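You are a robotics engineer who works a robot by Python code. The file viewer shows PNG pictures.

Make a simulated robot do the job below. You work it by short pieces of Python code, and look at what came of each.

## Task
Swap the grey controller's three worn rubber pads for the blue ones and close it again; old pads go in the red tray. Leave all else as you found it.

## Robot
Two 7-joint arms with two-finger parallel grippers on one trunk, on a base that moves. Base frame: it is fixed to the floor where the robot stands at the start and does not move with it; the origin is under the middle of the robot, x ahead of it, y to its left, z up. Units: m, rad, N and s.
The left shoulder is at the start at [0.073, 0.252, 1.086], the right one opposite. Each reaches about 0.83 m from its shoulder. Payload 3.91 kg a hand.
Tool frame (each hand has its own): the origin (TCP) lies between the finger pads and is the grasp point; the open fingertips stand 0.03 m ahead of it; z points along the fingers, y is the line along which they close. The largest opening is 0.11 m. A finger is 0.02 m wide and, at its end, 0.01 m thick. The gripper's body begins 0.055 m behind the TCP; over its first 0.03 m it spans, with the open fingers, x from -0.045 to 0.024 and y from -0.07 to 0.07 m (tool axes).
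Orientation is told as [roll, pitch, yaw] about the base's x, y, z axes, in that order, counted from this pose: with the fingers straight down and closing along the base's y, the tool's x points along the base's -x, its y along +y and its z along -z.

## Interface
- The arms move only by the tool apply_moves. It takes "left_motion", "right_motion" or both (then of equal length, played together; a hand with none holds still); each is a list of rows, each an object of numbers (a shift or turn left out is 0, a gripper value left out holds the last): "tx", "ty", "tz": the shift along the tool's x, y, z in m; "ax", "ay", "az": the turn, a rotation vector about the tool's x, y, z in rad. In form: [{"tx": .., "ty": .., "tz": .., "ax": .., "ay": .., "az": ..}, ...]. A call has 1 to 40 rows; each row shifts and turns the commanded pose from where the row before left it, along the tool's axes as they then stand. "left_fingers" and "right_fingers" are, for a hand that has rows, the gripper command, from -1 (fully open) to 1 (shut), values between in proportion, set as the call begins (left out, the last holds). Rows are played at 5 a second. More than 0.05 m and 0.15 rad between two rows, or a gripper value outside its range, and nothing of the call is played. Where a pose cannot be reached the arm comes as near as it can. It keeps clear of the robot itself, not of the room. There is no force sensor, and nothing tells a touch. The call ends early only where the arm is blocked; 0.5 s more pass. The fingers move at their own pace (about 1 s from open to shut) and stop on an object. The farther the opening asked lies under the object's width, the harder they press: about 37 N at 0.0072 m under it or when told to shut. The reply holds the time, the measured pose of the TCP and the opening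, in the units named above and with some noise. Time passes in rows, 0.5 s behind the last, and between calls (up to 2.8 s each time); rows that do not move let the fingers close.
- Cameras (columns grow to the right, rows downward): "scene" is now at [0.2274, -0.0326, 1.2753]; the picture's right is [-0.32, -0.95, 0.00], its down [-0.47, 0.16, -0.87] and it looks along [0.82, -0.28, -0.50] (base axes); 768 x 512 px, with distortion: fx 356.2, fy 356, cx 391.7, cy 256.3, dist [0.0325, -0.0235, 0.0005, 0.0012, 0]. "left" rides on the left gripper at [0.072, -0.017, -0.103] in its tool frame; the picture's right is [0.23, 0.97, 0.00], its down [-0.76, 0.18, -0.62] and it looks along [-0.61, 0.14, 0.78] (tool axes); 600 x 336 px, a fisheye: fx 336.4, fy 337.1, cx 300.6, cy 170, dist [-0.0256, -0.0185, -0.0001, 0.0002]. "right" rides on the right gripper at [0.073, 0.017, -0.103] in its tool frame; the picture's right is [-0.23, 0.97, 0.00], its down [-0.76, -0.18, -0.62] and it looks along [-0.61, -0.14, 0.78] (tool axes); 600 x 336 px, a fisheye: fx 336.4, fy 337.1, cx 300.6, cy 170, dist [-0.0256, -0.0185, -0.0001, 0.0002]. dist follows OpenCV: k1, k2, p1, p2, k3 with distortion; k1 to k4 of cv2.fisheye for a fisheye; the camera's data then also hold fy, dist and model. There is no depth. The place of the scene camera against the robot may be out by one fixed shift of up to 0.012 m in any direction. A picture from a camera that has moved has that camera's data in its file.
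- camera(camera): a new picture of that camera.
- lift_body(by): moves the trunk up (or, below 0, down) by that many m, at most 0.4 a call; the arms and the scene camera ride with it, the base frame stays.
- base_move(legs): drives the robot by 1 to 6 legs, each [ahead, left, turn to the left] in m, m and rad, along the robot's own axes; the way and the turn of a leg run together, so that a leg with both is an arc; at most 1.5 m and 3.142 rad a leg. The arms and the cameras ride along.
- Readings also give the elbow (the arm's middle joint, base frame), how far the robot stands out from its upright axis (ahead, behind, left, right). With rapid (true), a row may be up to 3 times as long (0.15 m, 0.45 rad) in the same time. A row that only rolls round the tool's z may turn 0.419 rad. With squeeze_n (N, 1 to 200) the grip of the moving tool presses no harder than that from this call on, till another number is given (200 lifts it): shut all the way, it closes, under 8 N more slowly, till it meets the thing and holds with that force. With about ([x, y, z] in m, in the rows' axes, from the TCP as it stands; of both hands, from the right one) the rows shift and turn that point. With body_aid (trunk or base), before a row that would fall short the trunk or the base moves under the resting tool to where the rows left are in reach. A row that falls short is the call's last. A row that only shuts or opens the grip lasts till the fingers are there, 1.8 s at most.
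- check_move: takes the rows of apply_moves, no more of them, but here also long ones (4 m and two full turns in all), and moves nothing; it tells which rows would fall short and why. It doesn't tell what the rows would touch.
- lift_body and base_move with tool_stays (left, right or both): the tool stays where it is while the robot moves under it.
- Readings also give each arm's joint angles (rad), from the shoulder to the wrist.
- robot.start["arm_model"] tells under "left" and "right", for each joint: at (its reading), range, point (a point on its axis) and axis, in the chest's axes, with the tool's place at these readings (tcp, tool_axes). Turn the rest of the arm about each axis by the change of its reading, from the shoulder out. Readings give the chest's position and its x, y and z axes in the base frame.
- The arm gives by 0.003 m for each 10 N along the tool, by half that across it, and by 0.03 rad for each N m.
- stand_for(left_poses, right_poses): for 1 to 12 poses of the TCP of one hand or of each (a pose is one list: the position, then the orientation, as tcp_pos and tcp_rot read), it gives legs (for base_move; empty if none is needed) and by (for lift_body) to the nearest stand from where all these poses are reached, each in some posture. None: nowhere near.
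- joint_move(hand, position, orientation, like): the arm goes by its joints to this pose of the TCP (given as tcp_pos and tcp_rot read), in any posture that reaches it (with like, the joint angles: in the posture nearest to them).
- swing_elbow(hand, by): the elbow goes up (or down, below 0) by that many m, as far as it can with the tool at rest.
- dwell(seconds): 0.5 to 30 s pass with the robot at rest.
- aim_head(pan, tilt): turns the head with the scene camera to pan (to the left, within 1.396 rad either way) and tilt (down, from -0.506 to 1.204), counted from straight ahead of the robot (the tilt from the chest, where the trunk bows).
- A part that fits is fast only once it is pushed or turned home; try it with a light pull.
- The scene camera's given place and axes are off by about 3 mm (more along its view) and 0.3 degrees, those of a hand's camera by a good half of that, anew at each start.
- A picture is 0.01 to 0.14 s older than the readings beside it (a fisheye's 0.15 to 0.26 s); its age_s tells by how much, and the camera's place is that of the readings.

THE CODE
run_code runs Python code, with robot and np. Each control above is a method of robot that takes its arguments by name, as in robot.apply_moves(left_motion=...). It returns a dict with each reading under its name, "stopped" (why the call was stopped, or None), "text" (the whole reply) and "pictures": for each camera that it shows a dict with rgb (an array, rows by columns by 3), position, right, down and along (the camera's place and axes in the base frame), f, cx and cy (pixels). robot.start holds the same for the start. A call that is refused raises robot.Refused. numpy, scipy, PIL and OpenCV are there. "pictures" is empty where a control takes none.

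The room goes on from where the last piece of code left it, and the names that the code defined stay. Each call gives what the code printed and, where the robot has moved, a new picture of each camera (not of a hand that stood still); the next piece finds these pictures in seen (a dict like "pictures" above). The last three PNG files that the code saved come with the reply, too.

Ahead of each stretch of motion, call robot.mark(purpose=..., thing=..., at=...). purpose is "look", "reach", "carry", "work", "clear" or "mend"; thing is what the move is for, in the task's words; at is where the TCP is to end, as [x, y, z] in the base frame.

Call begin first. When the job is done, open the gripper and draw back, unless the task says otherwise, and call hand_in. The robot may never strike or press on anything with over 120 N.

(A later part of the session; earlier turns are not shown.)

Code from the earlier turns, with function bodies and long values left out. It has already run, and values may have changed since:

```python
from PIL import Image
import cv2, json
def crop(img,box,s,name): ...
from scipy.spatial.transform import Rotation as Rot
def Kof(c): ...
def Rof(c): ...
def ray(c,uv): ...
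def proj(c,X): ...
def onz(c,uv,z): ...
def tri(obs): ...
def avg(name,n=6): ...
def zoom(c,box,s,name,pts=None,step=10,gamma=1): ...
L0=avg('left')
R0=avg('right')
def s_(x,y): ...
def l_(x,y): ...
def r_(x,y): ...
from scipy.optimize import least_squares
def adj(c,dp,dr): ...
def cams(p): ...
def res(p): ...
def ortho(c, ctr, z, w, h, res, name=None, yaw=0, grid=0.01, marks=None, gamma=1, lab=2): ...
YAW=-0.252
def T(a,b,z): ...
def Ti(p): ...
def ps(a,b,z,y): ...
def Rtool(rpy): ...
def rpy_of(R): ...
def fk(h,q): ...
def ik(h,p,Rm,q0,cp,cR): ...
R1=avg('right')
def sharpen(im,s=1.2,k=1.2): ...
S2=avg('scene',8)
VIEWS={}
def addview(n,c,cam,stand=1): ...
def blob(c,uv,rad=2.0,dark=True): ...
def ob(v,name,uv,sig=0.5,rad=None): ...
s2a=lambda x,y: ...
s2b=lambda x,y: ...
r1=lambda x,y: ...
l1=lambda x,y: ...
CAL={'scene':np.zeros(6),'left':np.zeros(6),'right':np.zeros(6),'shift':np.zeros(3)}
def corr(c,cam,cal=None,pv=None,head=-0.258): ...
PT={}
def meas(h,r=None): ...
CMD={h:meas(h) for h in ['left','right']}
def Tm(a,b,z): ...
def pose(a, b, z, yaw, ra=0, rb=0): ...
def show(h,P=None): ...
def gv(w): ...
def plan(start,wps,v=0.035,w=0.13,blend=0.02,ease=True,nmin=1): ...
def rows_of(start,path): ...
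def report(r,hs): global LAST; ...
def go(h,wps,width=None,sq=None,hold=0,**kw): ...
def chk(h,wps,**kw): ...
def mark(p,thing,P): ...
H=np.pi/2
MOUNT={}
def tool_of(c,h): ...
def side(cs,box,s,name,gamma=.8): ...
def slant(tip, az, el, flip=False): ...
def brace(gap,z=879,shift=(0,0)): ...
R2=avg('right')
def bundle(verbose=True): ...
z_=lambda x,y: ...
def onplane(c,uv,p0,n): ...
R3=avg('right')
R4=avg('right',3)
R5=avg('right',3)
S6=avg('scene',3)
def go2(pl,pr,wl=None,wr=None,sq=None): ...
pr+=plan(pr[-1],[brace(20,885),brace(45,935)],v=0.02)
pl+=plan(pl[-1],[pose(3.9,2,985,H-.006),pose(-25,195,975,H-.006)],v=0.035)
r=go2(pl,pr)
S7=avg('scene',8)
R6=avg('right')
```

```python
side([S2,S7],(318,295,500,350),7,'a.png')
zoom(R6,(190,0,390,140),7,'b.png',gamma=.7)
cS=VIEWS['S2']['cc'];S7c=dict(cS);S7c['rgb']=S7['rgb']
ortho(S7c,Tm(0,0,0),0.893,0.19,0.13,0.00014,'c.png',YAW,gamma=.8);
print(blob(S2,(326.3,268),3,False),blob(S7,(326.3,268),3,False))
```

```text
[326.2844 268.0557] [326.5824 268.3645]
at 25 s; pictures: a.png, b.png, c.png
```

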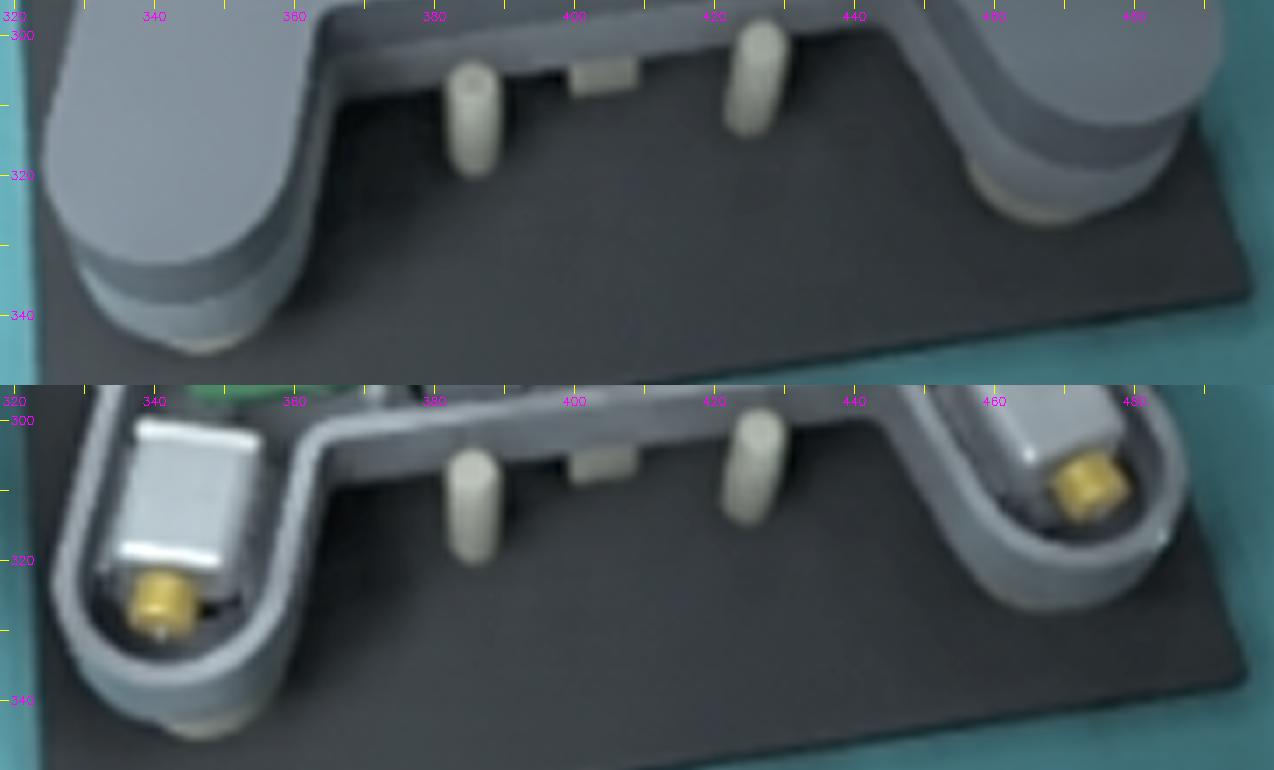

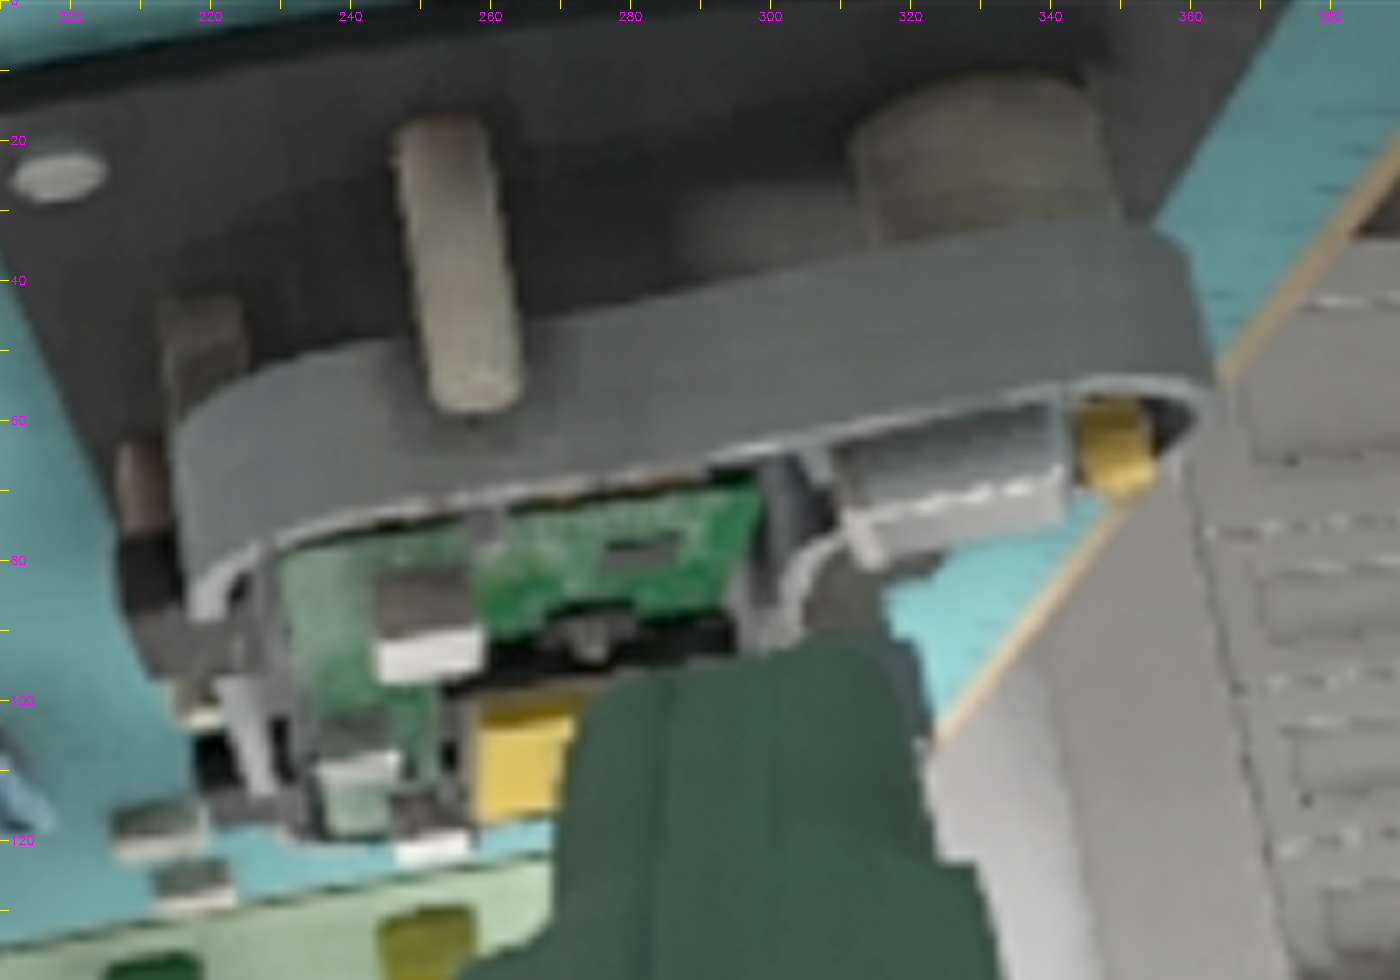

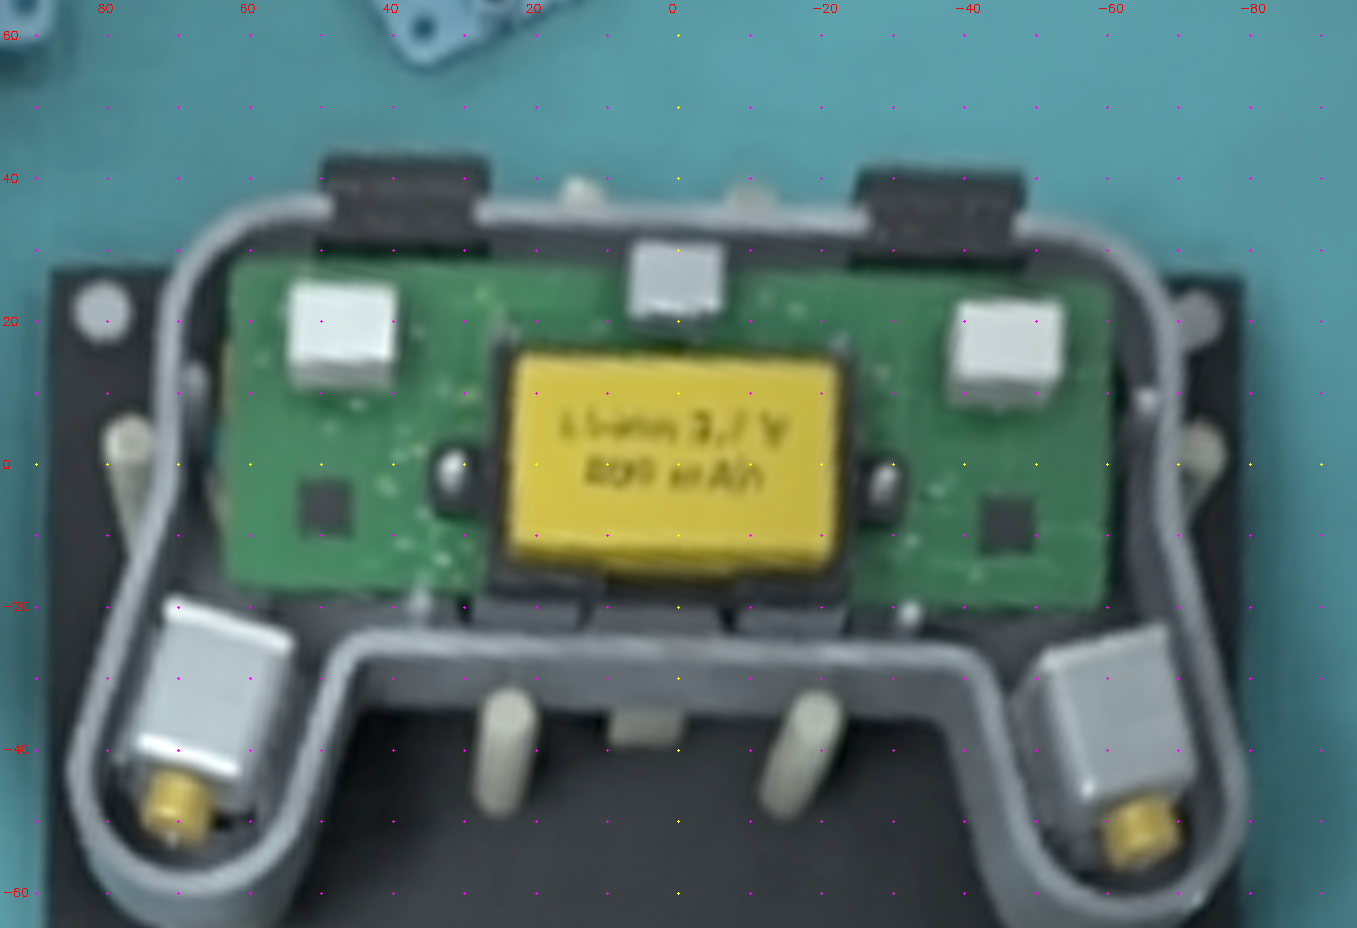

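```python
mark('reach','battery',pose(0,1,960,H))
r=go('right',[pose(0,-60,985,H,ra=0.35),pose(0,1,965,H-0.015)],width=52)
R7=avg('right')
zoom(R7,(190,0,430,230),5,'a.png',gamma=.75)
ortho(corr(R7,'right'),Tm(0,0,0),0.893,0.17,0.11,0.00012,'c.png',YAW,gamma=.75);
print(r['right_joint angles'])
```

```text
t27.7 right [ -1.1   1.5 965.1] rpy [0.    0.    1.556] err [-1.1  0.5  0.1] [0. 0. 0.] w 52.1
[2.115, 0.377, -1.37, 2.014, 1.67, -1.751, 0.082]
at 28 s; pictures: scene, right, a.png, c.png
```

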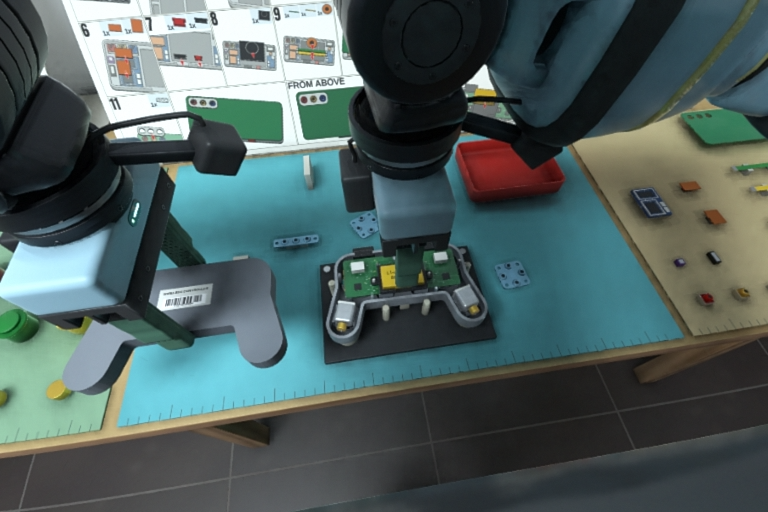

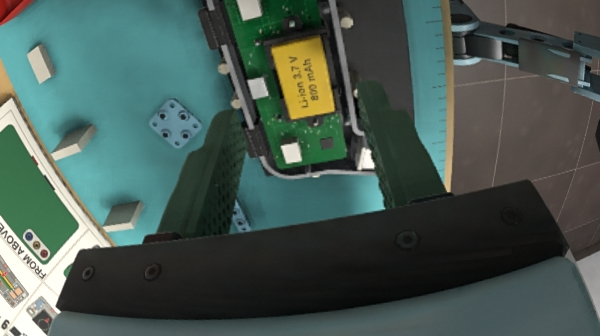

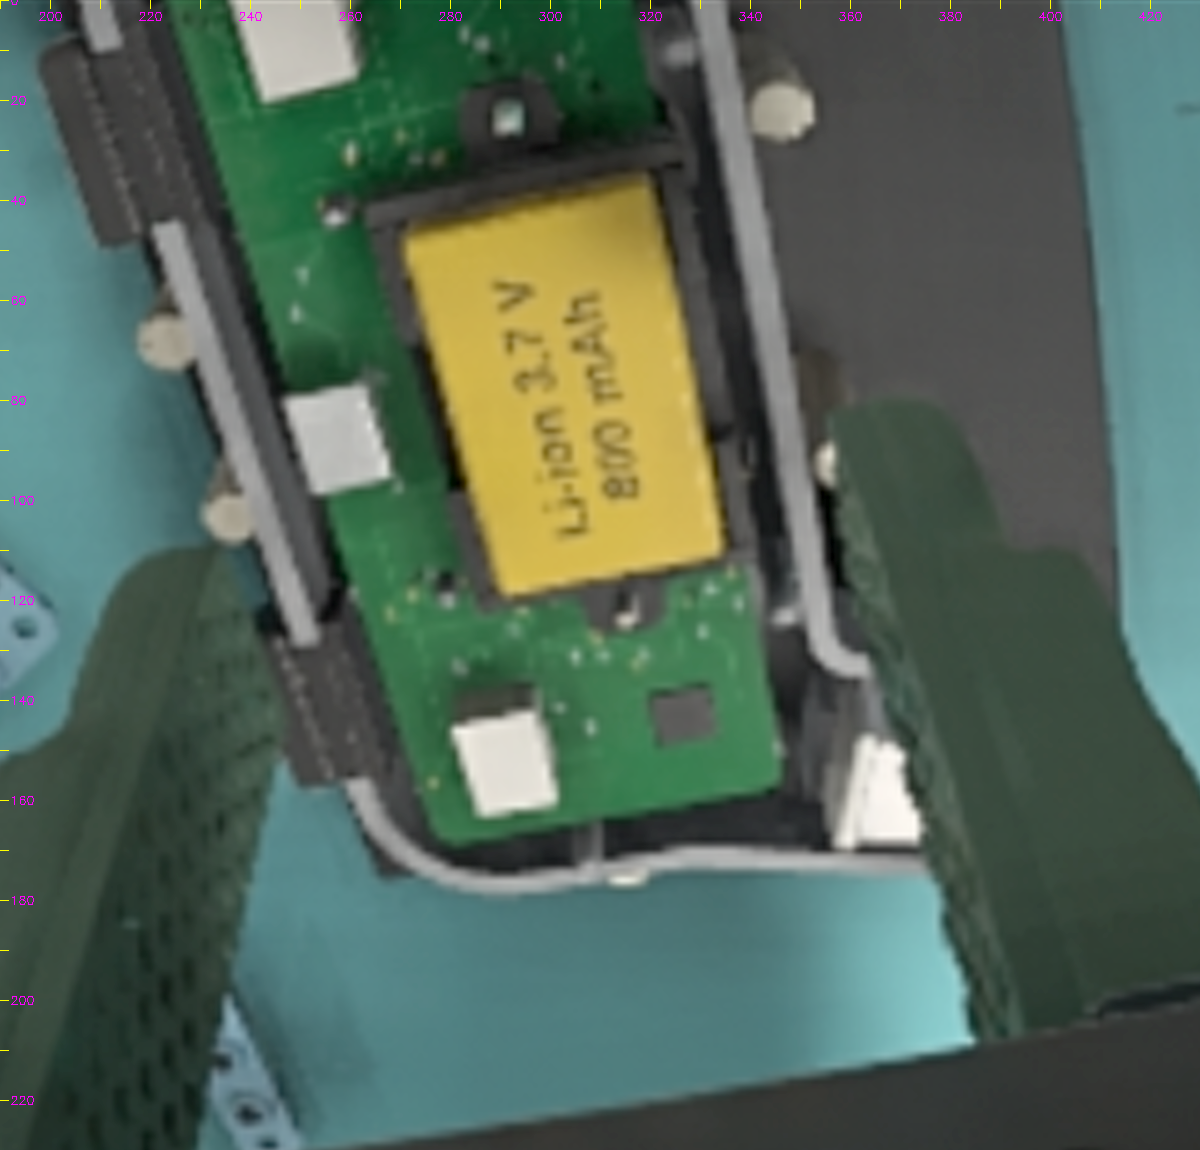

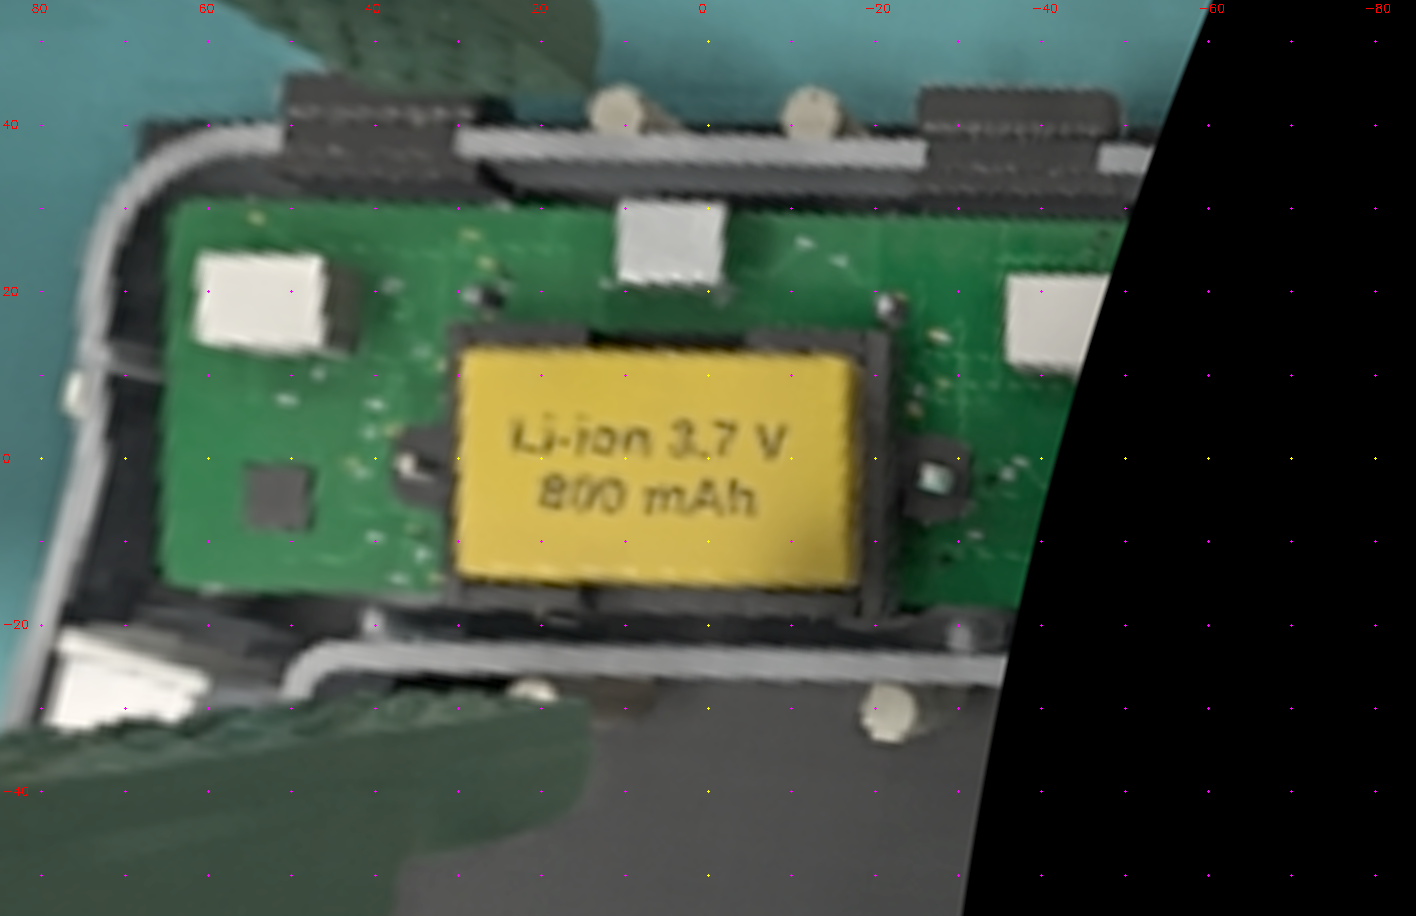

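```python
addview('S7',S7,'scene');addview('R6',R6,'right');addview('R7',R7,'right')
s7=lambda x,y:(310+x/7,220+y/7);r7=lambda x,y:(190+x/5,y/5);r6=lambda x,y:(190+x/7,y/7)
D={'batFL':((489,322),(503,597),(478,820)),'batFR':((770,287),(404,236),(476,733)),'batNL':((507,473),(724,553),None),'batNR':((797,436),(649,177),None),
'pcbFL':((228,283),(442,845),None),'pcbNL':((243,540),(783,783),None),'chipL':((332,464),(683,715),None),'chipR':((948,387),None,(643,550)),
'conLFL':((281,293),(476,817),None),'conLFR':((374,284),(452,730),None),'conLNR':((381,334),(538,712),None),'conLNL':((286,346),(557,799),None),
'conRFL':((861,226),(264,102),(383,684)),'conRNL':((872,275),(360,76),(486,674)),'conRFR':((950,216),None,(378,640)),'conRNR':((963,262),None,(482,627)),
'usbFL':((574,222),(314,494),None),'usbFR':((652,215),(286,396),None),'usbNR':((660,258),(367,383),None),'usbNL':((581,268),(391,476),None),
'earL':((446,415),(627,615),None),'earR':((832,367),(509,117),(594,650)),'fpinL':((430,528),(785,615),None),'fpinR':((881,472),(680,53),None),
'postL':((474,303),(447,598),None),'postR':((768,270),(336,213),None),'pegFR':((815,569),(783,112),None),'spinR':((1042,277),None,(487,540)),'spinL':((203,380),(595,868),None)}
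for k,(a_,b_,c_) in D.items():
    if a_: ob('S7',k,s7(*a_),.5)
    if b_: ob('R7',k,r7(*b_),.6)
    if c_: ob('R6',k,r6(*c_),.7)
ob('R6','screwR',r6(59,177),.7)
def autoob(v,names,rad,dark=True):
    c=corr(VIEWS[v]['c'],VIEWS[v]['cam'])
    for n in names:
        p=proj(c,PT[n]);q=blob(c,p,rad,dark);print(v,n,p.round(1),q.round(1));ob(v,n,q,.25)
autoob('S7',['q1FL','q1FR','q1NL','q1NR','q2F','q2L','q2N','q2R','stL','stM','stR'],1.6)
autoob('R7',['q1FL','q1FR','q1NL','q1NR'],2.8)
ob('S7','screw',blob(S7,(326.3,268),3,False),.5)
bundle(list(D)+['q1'])
```

```text
S7 q1FL [360.5 217.6] [361.  217.5]
S7 q1FR [373.  219.3] [373.4 219.2]
S7 q1NL [357.8 227.5] [358.2 227.5]
S7 q1NR [370.4 229.3] [370.8 229.2]
S7 q2F [507.6 265. ] [508.1 264.8]
S7 q2L [502.2 275.3] [502.8 275.1]
S7 q2N [515.8 281.8] [516.5 281.8]
S7 q2R [521.2 271.1] [521.6 271.1]
S7 stL [283.6 240.8] [284.1 241. ]
S7 stM [294.8 239.4] [295.4 239.4]
S7 stR [306. 238.] [306.6 237.9]
R7 q1FL [166.5 132.4] [164.8 134.7]
R7 q1FR [163.7 113.5] [162.  115.8]
R7 q1NL [186.6 133.6] [184.9 135.6]
R7 q1NR [184.4 114.3] [182.7 116.6]
{'scene': array([-0.4, -0.8,  1.3, -4. , -3.6,  5.4]), 'left': array([-1. ,  0.9,  2.5,  0. ,  0. ,  2.7]), 'right': array([ 0.2,  1.3,  2.7, -2. ,  0.7, -0.2]), 'shift': array([ 4.7,  3.6, -1.4])} [ 0.4 -0.5  0.3] cost 47.69252602946703 203
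batFL [ 10.2  23.2 903.4] [0.6 0.6 1. ] S7:0.3 R7:0.2 R6:0.1
batFR [  9.3 -20.5 903.3] [0.6 0.5 1. ] S7:0.3 R7:0.3 R6:1.0
batNL [-15.1  24.4 901.6] [0.6 0.6 1.2] S7:0.5 R7:0.4
batNR [-16.1 -19.9 901. ] [0.6 0.5 1.3] S7:0.0 R7:0.0
chipL [ -5.7  50.  894.2] [0.6 0.7 1.2] S7:0.1 R7:0.1
chipR [ -8.1 -46.1 894. ] [0.6 0.7 0.9] S7:0.2 R6:0.3
conLFL [ 22.   54.4 900.8] [0.7 0.7 1.2] S7:0.1 R7:0.0
conLFR [ 20.9  40.  902.1] [0.7 0.7 1.3] S7:0.4 R7:0.3
conLNL [ 11.7  54.3 900.8] [0.7 0.7 1.2] S7:0.4 R7:0.3
conLNR [ 10.4  39.7 902.9] [0.7 0.6 1.2] S7:0.3 R7:0.2
conRFL [ 19.1 -37.7 901.1] [0.6 0.5 0.9] S7:0.1 R7:0.1 R6:0.1
conRFR [ 18.9 -52.1 900.8] [0.6 0.7 0.9] S7:0.0 R6:0.0
conRNL [  8.9 -37.6 901.9] [0.5 0.5 0.9] S7:0.6 R7:0.2 R6:0.4
conRNR [  9.2 -51.9 901.3] [0.6 0.7 0.9] S7:0.5 R6:0.6
earL [ -2.4  31.8 898.4] [0.6 0.6 1.2] S7:0.1 R7:0.1
earR [ -3.7 -28.6 898.3] [0.5 0.5 1. ] S7:0.4 R7:0.4 R6:0.5
fpinL [-20.4  36.7 897.4] [0.6 0.6 1.2] S7:0.1 R7:0.1
fpinR [-22.2 -31.5 897.6] [0.6 0.5 1.3] S7:0.3 R7:0.2
pcbFL [ 29.3  62.8 894. ] [0.8 0.7 1.3] S7:0.1 R7:0.1
pcbNL [-16.   64.4 893. ] [0.6 0.7 1.2] S7:0.2 R7:0.2
pegFR [-31.8 -20.3 887.3] [0.6 0.5 1.3] S7:0.0 R7:0.0
postL [ 17.5  24.8 897.6] [0.7 0.6 1.3] S7:0.3 R7:0.2
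postR [ 16.6 -22.6 895.7] [0.7 0.5 1.5] S7:0.2 R7:0.1
q1FL [116.1  35.1 858.4] [0.6 0.5 1. ] S2:0.0 L1:0.1 R1:0.1 L2:0.1 L3:0.1 S7:0.1 R7:0.1
q1FR [110.6  19.1 858.3] [0.6 0.5 1. ] S2:0.1 L1:0.2 R1:0.1 L2:0.2 L3:0.1 S7:0.0 R7:0.1
q1NL [ 99.9  40.6 858.5] [0.6 0.5 1. ] S2:0.0 L1:0.1 R1:0.1 L2:0.1 S7:0.0 R7:0.1
q1NR [ 94.5  24.6 858.4] [0.5 0.5 1. ] S2:0.1 L1:0.1 R1:0.0 L2:0.1 L3:0.1 S7:0.1 R7:0.1
spinL [  9.8  67.9 898.3] [0.7 0.7 1.2] S7:0.1 R7:0.1
spinR [  7.7 -64.7 896.9] [0.6 0.7 0.9] S7:0.0 R6:0.0
usbFL [ 27.8   6.9 900.2] [0.7 0.6 1.3] S7:0.2 R7:0.1
usbFR [ 26.9  -5.5 900.6] [0.7 0.5 1.4] S7:0.0 R7:0.0
usbNL [ 18.9   7.1 900.1] [0.7 0.6 1.3] S7:0.3 R7:0.2
usbNR [ 17.7  -5.1 902.1] [0.7 0.5 1.3] S7:0.1 R7:0.1
at 28 s; pictures: none, as the robot has not moved
```

```python
SY=-0.022
mark('reach','circuit board',pose(25,0.9,924.7,SY))
r=go('right',[pose(25,0.9,948,SY)],width=21,w=0.14)
R8=avg('right');addview('R8',R8,'right')
c=corr(R8,'right');nm_=[k for k in D if k in PT]
zoom(R8,(150,0,450,200),4.6,'a.png',pts=[proj(c,PT[n]) for n in nm_],gamma=.75)
print({n:proj(c,PT[n]).round(0).tolist() for n in nm_})
```

```text
t30.7 right [ 24.    0.4 949. ] rpy [-0.001  0.004 -0.018] err [-1.  -0.5  1. ] [-0.001  0.004  0.004] w 21.2
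{'batFL': [342.0, 58.0], 'batFR': [250.0, 78.0], 'batNL': [332.0, 5.0], 'batNR': [236.0, 27.0], 'pcbFL': [421.0, 73.0], 'pcbNL': [413.0, -13.0], 'chipL': [388.0, 12.0], 'chipR': [195.0, 54.0], 'conLFL': [408.0, 67.0], 'conLFR': [380.0, 71.0], 'conLNR': [376.0, 52.0], 'conLNL': [405.0, 48.0], 'conRFL': [225.0, 102.0], 'conRNL': [218.0, 85.0], 'conRFR': [200.0, 108.0], 'conRNR': [193.0, 93.0], 'usbFL': [316.0, 96.0], 'usbFR': [291.0, 100.0], 'usbNR': [287.0, 85.0], 'usbNL': [312.0, 80.0], 'earL': [353.0, 27.0], 'earR': [228.0, 55.0], 'fpinL': [356.0, -12.0], 'fpinR': [210.0, 21.0], 'postL': [347.0, 67.0], 'postR': [253.0, 86.0], 'pegFR': [230.0, -8.0], 'spinR': [173.0, 93.0], 'spinL': [430.0, 39.0]}
at 31 s; pictures: scene, right, a.png
```

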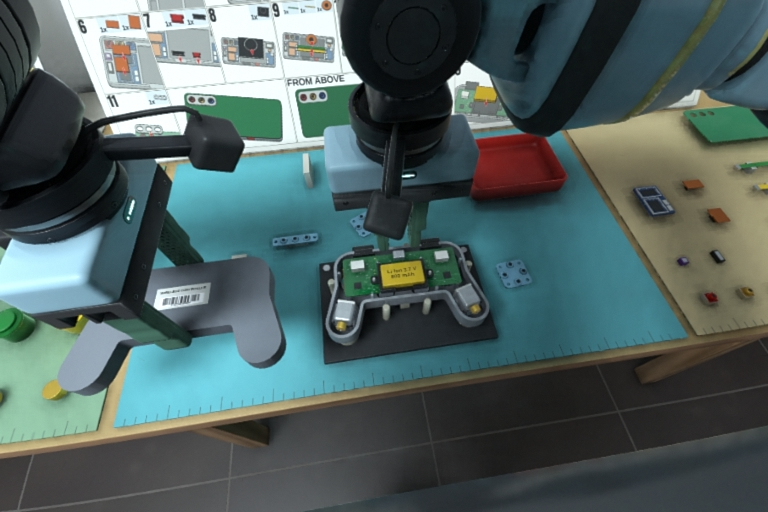

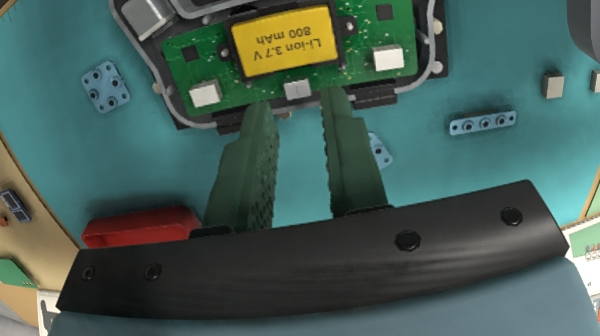

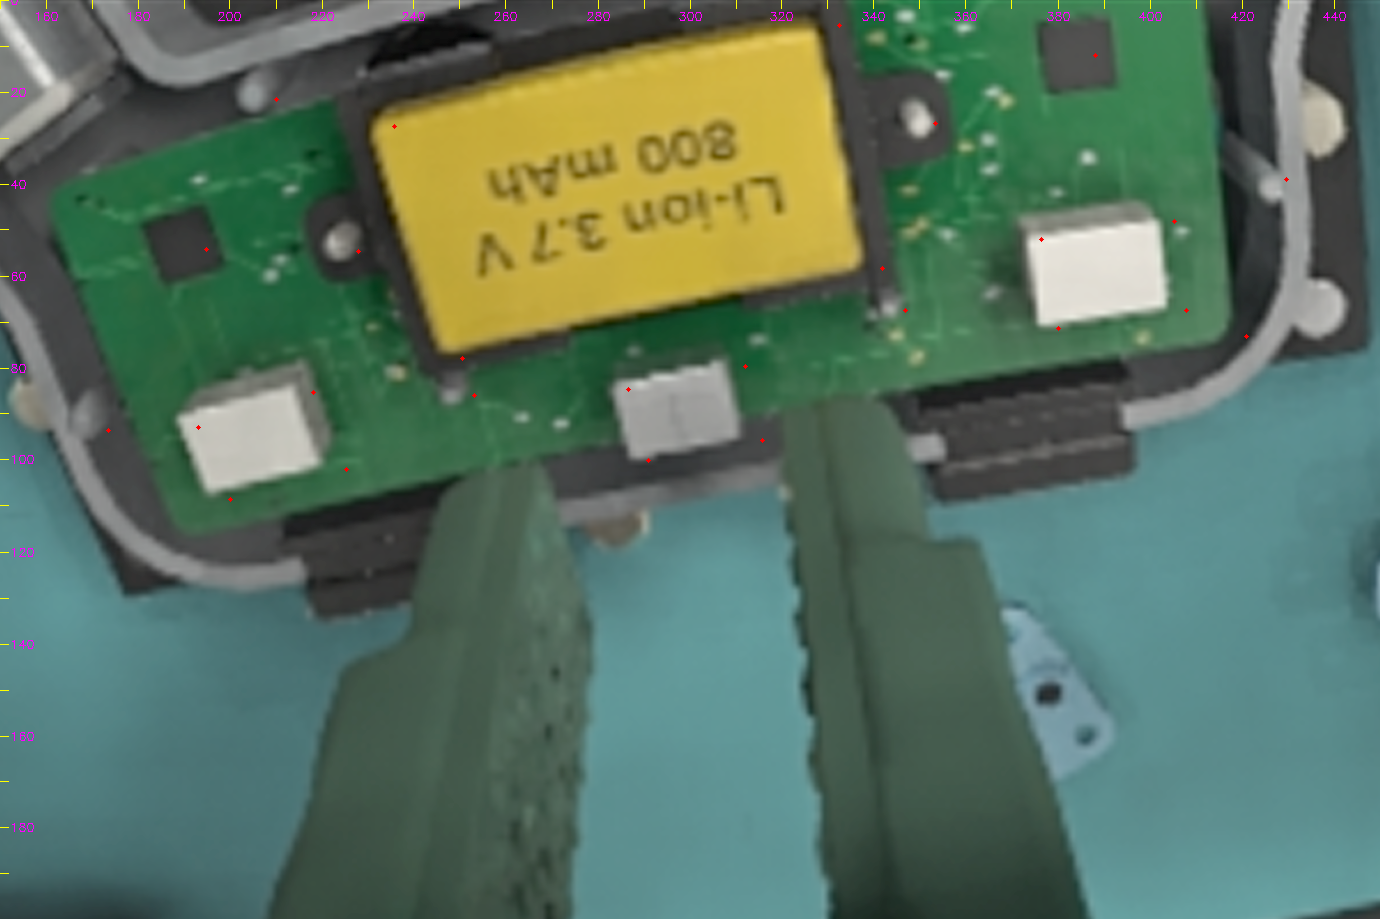

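```python
r8=lambda x,y:(150+x/4.6,y/4.6)
for k,p in {'batFL':(864,266),'batFR':(441,356),'batNL':(819,24),'batNR':(368,120),'pcbFL':(1231,339),'chipL':(1077,56),'chipR':(183,245),'conLFL':(1168,306),'conLFR':(1038,326),'conLNR':(1024,237),'conLNL':(1158,219),'conRFL':(323,465),'conRNL':(295,390),'conRFR':(209,493),'conRNR':(179,419),'usbFL':(741,434),'usbFR':(630,459),'usbNR':(614,392),'usbNL':(727,367),'earL':(917,122),'earR':(340,243),'fpinR':(253,97),'postL':(890,308),'postR':(452,392),'spinR':(79,425),'spinL':(1273,189),'screw':(1320,310),'plate BL':(1369,346),'plate BR':(124,596)}.items(): ob('R8',k,r8(*p),.6)
autoob('R8',['q2F','q2L','q2N','q2R','stL','stM','stR'],2.6)
bundle(['usb','bat','post','chip','pcb','q2','st'])
def tile(items,name,cols=4,s=12,hw=13,gamma=.6):
    T_=[]
    for c,(u,v) in items:
        u0,v0=int(u)-hw,int(v)-hw
        im=cv2.warpAffine(c['rgb'],np.array([[s,0,-u0*s],[0,s,-v0*s]],float),(2*hw*s,2*hw*s),flags=cv2.INTER_CUBIC)
        im=np.ascontiguousarray((255*(im/255.)**gamma).astype(np.uint8));cv2.drawMarker(im,(int((u-u0)*s),int((v-v0)*s)),(255,0,0),cv2.MARKER_CROSS,12,1);cv2.putText(im,'%.1f,%.1f'%(u,v),(4,14),0,.45,(255,255,0),1);T_.append(im)
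    while len(T_)%cols:T_.append(T_[0]*0)
    Image.fromarray(np.vstack([np.hstack(T_[i:i+cols]) for i in range(0,len(T_),cols)])).save(name)
tile([(R8,(267.4,100.4)),(R8,(320.2,88)),(R7,(235.6,109.6)),(R7,(356,81.6)),(R1,(177,123.5)),(R1,(421.5,72.5)),(R0,(177,123.5)),(R0,(421.5,72.5))],'a.png')
```

```text
R8 q2F [115.3 104. ] [111.  102.6]
R8 q2L [118.9  84.1] [114.7  82.6]
R8 q2N [99.5 76.8] [95.3 75.2]
R8 q2R [96.6 96.8] [92.4 95.1]
R8 stL [504.3 119.5] [501.3 120.9]
R8 stM [488.4 122.5] [485.3 123.8]
R8 stR [471.9 125.5] [468.3 126.6]
{'scene': array([-0.6, -0.4,  1.5, -4.2, -1.9,  6. ]), 'left': array([-0.7,  0.8,  3.1,  0.4, -1.2,  3.4]), 'right': array([ 0.7,  1.2,  3.2, -1.7,  2.5, -2.5]), 'shift': array([ 5.1,  3.9, -1.5])} [ 0.7 -0.9 -0.2] cost 79.48743257142443 275
batFL [  9.8  23.1 903.4] [0.4 0.4 0.9] S7:0.2 R7:0.2 R6:0.3 R8:0.1
batFR [  9.  -20.6 903.4] [0.4 0.4 0.9] S7:0.4 R7:0.3 R6:0.7 R8:0.1
batNL [-15.3  24.  901.8] [0.4 0.4 1.1] S7:0.5 R7:0.3 R8:0.2
batNR [-16.6 -20.2 901.5] [0.4 0.4 1.1] S7:0.3 R7:0.5 R8:0.6
chipL [ -5.8  49.5 894.4] [0.5 0.5 1.1] S7:0.3 R7:0.2 R8:0.3
chipR [ -8.5 -46.4 894.2] [0.4 0.5 0.9] S7:0.4 R6:0.3 R8:0.1
pcbFL [ 29.   62.5 894.2] [0.6 0.5 1.2] S7:0.1 R7:0.4 R8:0.3
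pcbNL [-16.3  64.1 893. ] [0.5 0.6 1.2] S7:0.3 R7:0.3
postL [ 17.3  24.9 897.3] [0.5 0.4 1.1] S7:0.5 R7:0.1 R8:0.3
postR [ 16.3 -22.8 895.9] [0.4 0.4 1.1] S7:0.1 R7:0.1 R8:0.1
q2F [  13.  -134.2  857.8] [0.4 0.4 0.7] S2:0.1 R1:0.1 R0:0.1 R2:0.0 S7:0.1 R8:0.1
q2L [   0.2 -123.1  857.8] [0.4 0.4 0.7] S2:0.1 R1:0.1 R0:0.4 R2:0.1 S7:0.1 R8:0.1
q2N [ -10.8 -136.1  857.7] [0.4 0.4 0.7] S2:0.1 R1:0.1 R0:0.1 R2:0.2 S7:0.2 R8:0.2
q2R [   2.1 -147.3  857.6] [0.4 0.4 0.8] S2:0.1 R1:0.4 R0:0.3 S7:0.1 R8:0.1
stL [ 87.6 133.9 866.8] [0.6 0.6 1.1] S2:0.1 L1:0.1 S7:0.1 R8:0.1
stM [ 87.7 120.  866.6] [0.6 0.5 1.1] S2:0.0 L1:0.1 S7:0.0 R8:0.1
stR [ 87.3 106.  866.9] [0.6 0.5 1.1] S2:0.1 L1:0.2 S7:0.1 R8:0.2
sthL [ 87.3 143.7 866. ] [0.7 0.6 1.3] S2:0.0 L1:0.0
sthR [ 86.9  96.1 865.2] [0.6 0.5 1.3] S2:0.1 L1:0.0
usbFL [ 27.3   6.8 900. ] [0.5 0.4 1.1] S7:0.4 R7:0.3 R8:0.6
usbFR [ 26.8  -5.5 900.5] [0.5 0.4 1.1] S7:0.2 R7:0.2 R8:0.3
usbNL [ 18.8   7.  900.1] [0.5 0.4 1.1] S7:0.2 R7:0.6 R8:0.4
usbNR [ 17.9  -5.  901.7] [0.5 0.4 1.1] S7:0.3 R7:0.8 R8:0.8
at 31 s; pictures: a.png
```

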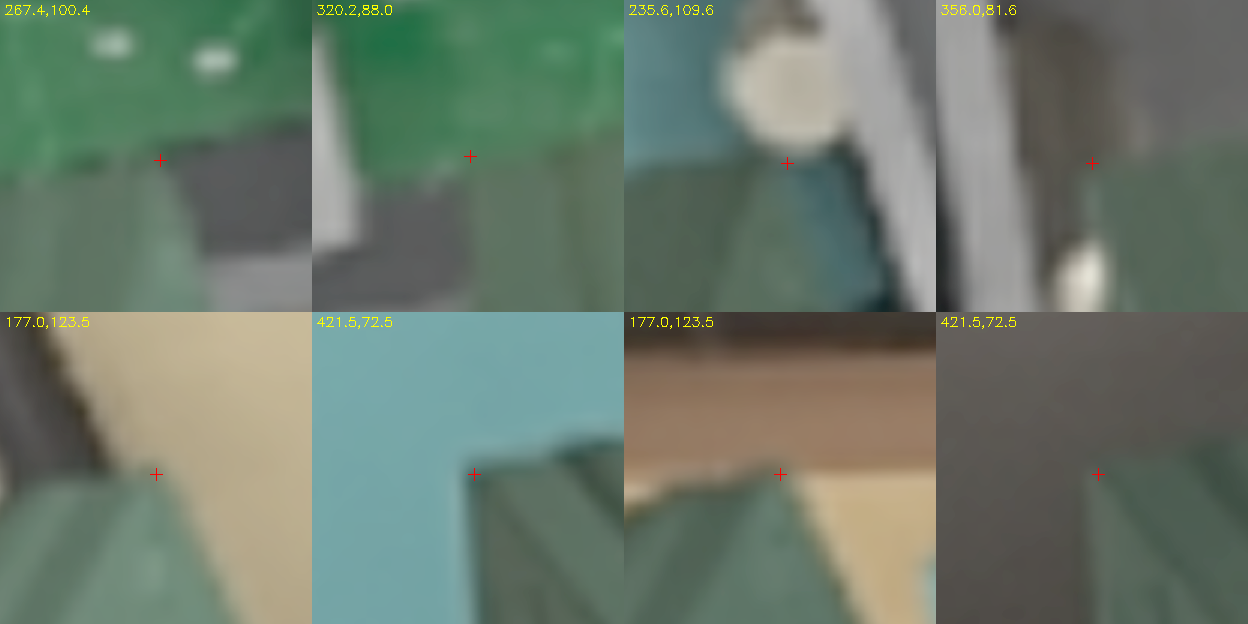

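```python
def tp(a,b,z,r_,p_,y_): return Tm(a,b,z),Rot.from_euler('z',YAW).as_matrix()@Rtool([r_,p_,y_])
pairs=[(R0,meas('right',robot.start)),(R1,(np.array([0.4345,-0.5673,1.0653]),Rtool([0,.001,-.26]))),(R7,tp(-1.1,1.5,965.1,0,0,1.556)),(R8,meas('right')),(R6,tp(1.9,-145.6,953.9,.003,-.871,1.834)),(R2,tp(-7.6,-109.3,897.3,.004,-.872,1.834))]
ms=[(R.T@(c['position']-p),Rof(c)@R) for c,(p,R) in pairs]
for m in ms: print(m[0]*1000,Rot.from_matrix(m[1]@ms[0][1].T).as_rotvec()*1000)
MOUNT['right']=(np.mean([m[0] for m in ms],0),Rot.from_matrix([m[1] for m in ms]).mean().as_matrix());print(MOUNT['right'])
def camin(h,cal6):
    p,R=MOUNT[h];c=dict(R0 if h=='right' else L0);c.update(position=p,right=R[0],down=R[1],along=R[2]);return corr(c,h,{h:cal6})
FOB=[(21.1,-1,(267.3,100.6)),(21.1,1,(320.0,89.3)),(52.05,-1,(235.5,109)),(52.05,1,(355.9,81.8)),(110,-1,(177.2,122.8)),(110,1,(420.7,71.4))]
def ff(p):
    c=camin('right',CAL['right']+p[:6]);r_=[(proj(c,np.array([p[6],s*(w/2000+p[8]),p[7]]))-uv)/.35 for w,s,uv in FOB]
    return np.r_[np.ravel(r_),p[:3]/.0006,p[3:6]/.0015,(p[6]-.009)/.001,(p[7]-.03)/.002,p[8]/.001]
s=least_squares(ff,np.r_[np.zeros(6),.009,.03,0],x_scale=.001);print(s.x*1000,s.fun.round(1))
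TC={'right':camin('right',CAL['right']+s.x[:6])};print(TC['right']['position'])
def tool_from_cam(c,h):
    t=TC[h];R=Rof(c).T@Rof(t);return c['position']-R@t['position'],R
for v in ('R7','R8','R2'): print(v,show('right',tool_from_cam(VIEWS[v]['cc'],'right')))
print(show('right',CMD['right']))
```

```text
[  71.9834   18.9719 -102.3281] [0. 0. 0.]
[  71.9225   17.5257 -103.1281] [ 1.7723 -0.8229 -0.0883]
[  71.859    15.5125 -103.8   ] [ 1.1679 -1.9323  0.09  ]
[  71.6737   16.6981 -102.5309] [0.5645 2.623  0.1338]
[  71.2444   17.0528 -103.8214] [-0.0364  0.3027  0.284 ]
[  72.8434   17.0125 -103.2601] [-1.2213  0.7573  0.5114]
(array([ 0.0719,  0.0171, -0.1031]), array([[-0.2272,  0.9739, -0.0003],
       [-0.7615, -0.1778, -0.6232],
       [-0.607 , -0.1413,  0.782 ]]))
[-0.2825 -0.1561  0.0458  0.4628 -0.7501  2.9025  8.5689 28.52    0.9078] [ 1.4 -0.8  0.  -0.1 -3.4 -2.4 -0.1  1.9  1.4 -0.1  0.5  1.3 -0.5 -0.3  0.1  0.3 -0.5  1.9 -0.4 -0.7  0.9]
[ 0.0691  0.0168 -0.1012]
R7 right [  0.1   1.4 965.7] rpy [ 0.001 -0.     1.558]
R8 right [ 24.8   1.1 948.2] rpy [-0.003  0.004 -0.011]
R2 right [  -7.8 -110.1  897.9] rpy [-0.002 -0.871  1.839]
right [ 25.    0.9 948. ] rpy [ 0.     0.    -0.022]
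at 31 s; pictures: none, as the robot has not moved
```

```python
SNAP={}
def snap(n,h,k=5):
    c=avg(h,k);SNAP[n]=dict(c=c,cmd=CMD.get(h),meas=meas(h) if h!='scene' else None);return c
mark('reach','circuit board',pose(25,0.7,924.3,SY))
r=go('right',[pose(25,0.7,924.3,-0.03)],v=0.012)
R9=snap('pcb_open','right')
r=go('right',[],width=0,sq=37,hold=3)
R10=snap('pcb_grip','right');G_PCB=CMD['right']
side([R9,R10],(150,0,450,160),4,'a.png',gamma=.75)
```

```text
t31.6 right [ 24.7   1.5 924.4] rpy [-0.004  0.004 -0.027] err [-0.3  0.8  0.1] [-0.004  0.004  0.003] w 21.2
t32.6 right [ 24.7   1.5 924.5] rpy [-0.004  0.004 -0.027] err [-0.3  0.8  0.2] [-0.004  0.004  0.003] w 10.7
at 33 s; pictures: scene, right, a.png
```

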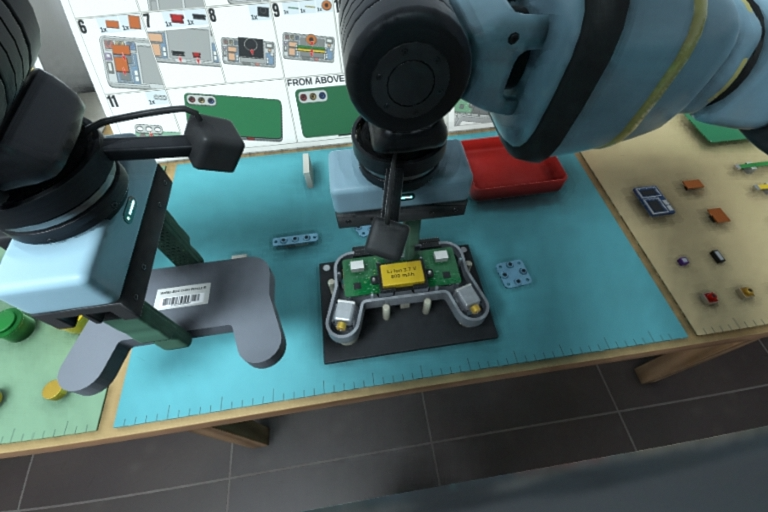

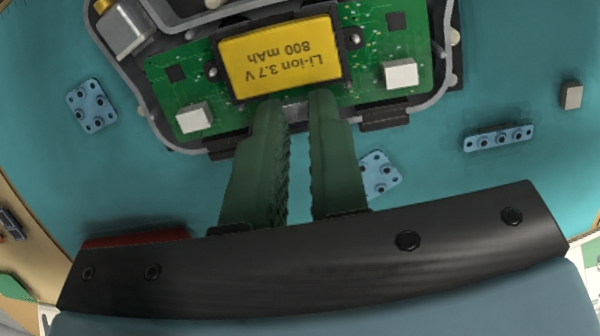

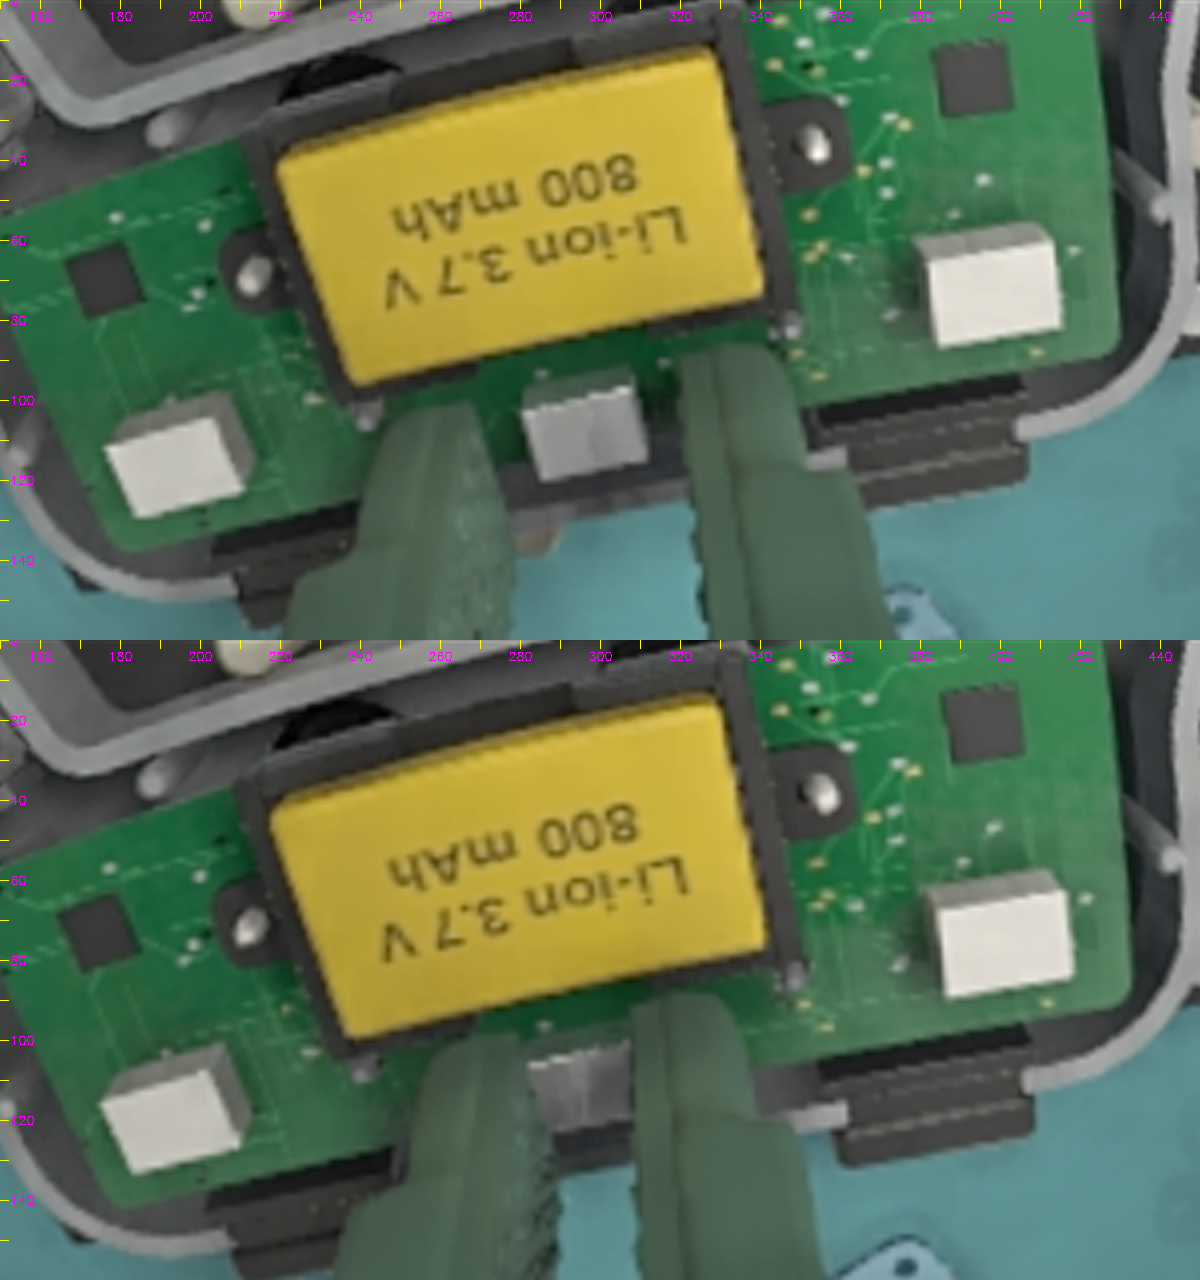

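```python
mark('work','circuit board',pose(25,0.7,928.3,SY))
r=go('right',[pose(25,0.7,928.3,-0.03)],nmin=3,hold=1)
R11=snap('pcb_up4','right')
side([R10,R11],(120,0,480,170),3.6,'a.png',gamma=.75)
```

```text
t33.5 right [ 24.   -0.2 928.2] rpy [-0.004  0.004 -0.027] err [-1.  -0.9 -0.1] [-0.004  0.004  0.003] w 10.7
at 34 s; pictures: scene, right, a.png
```

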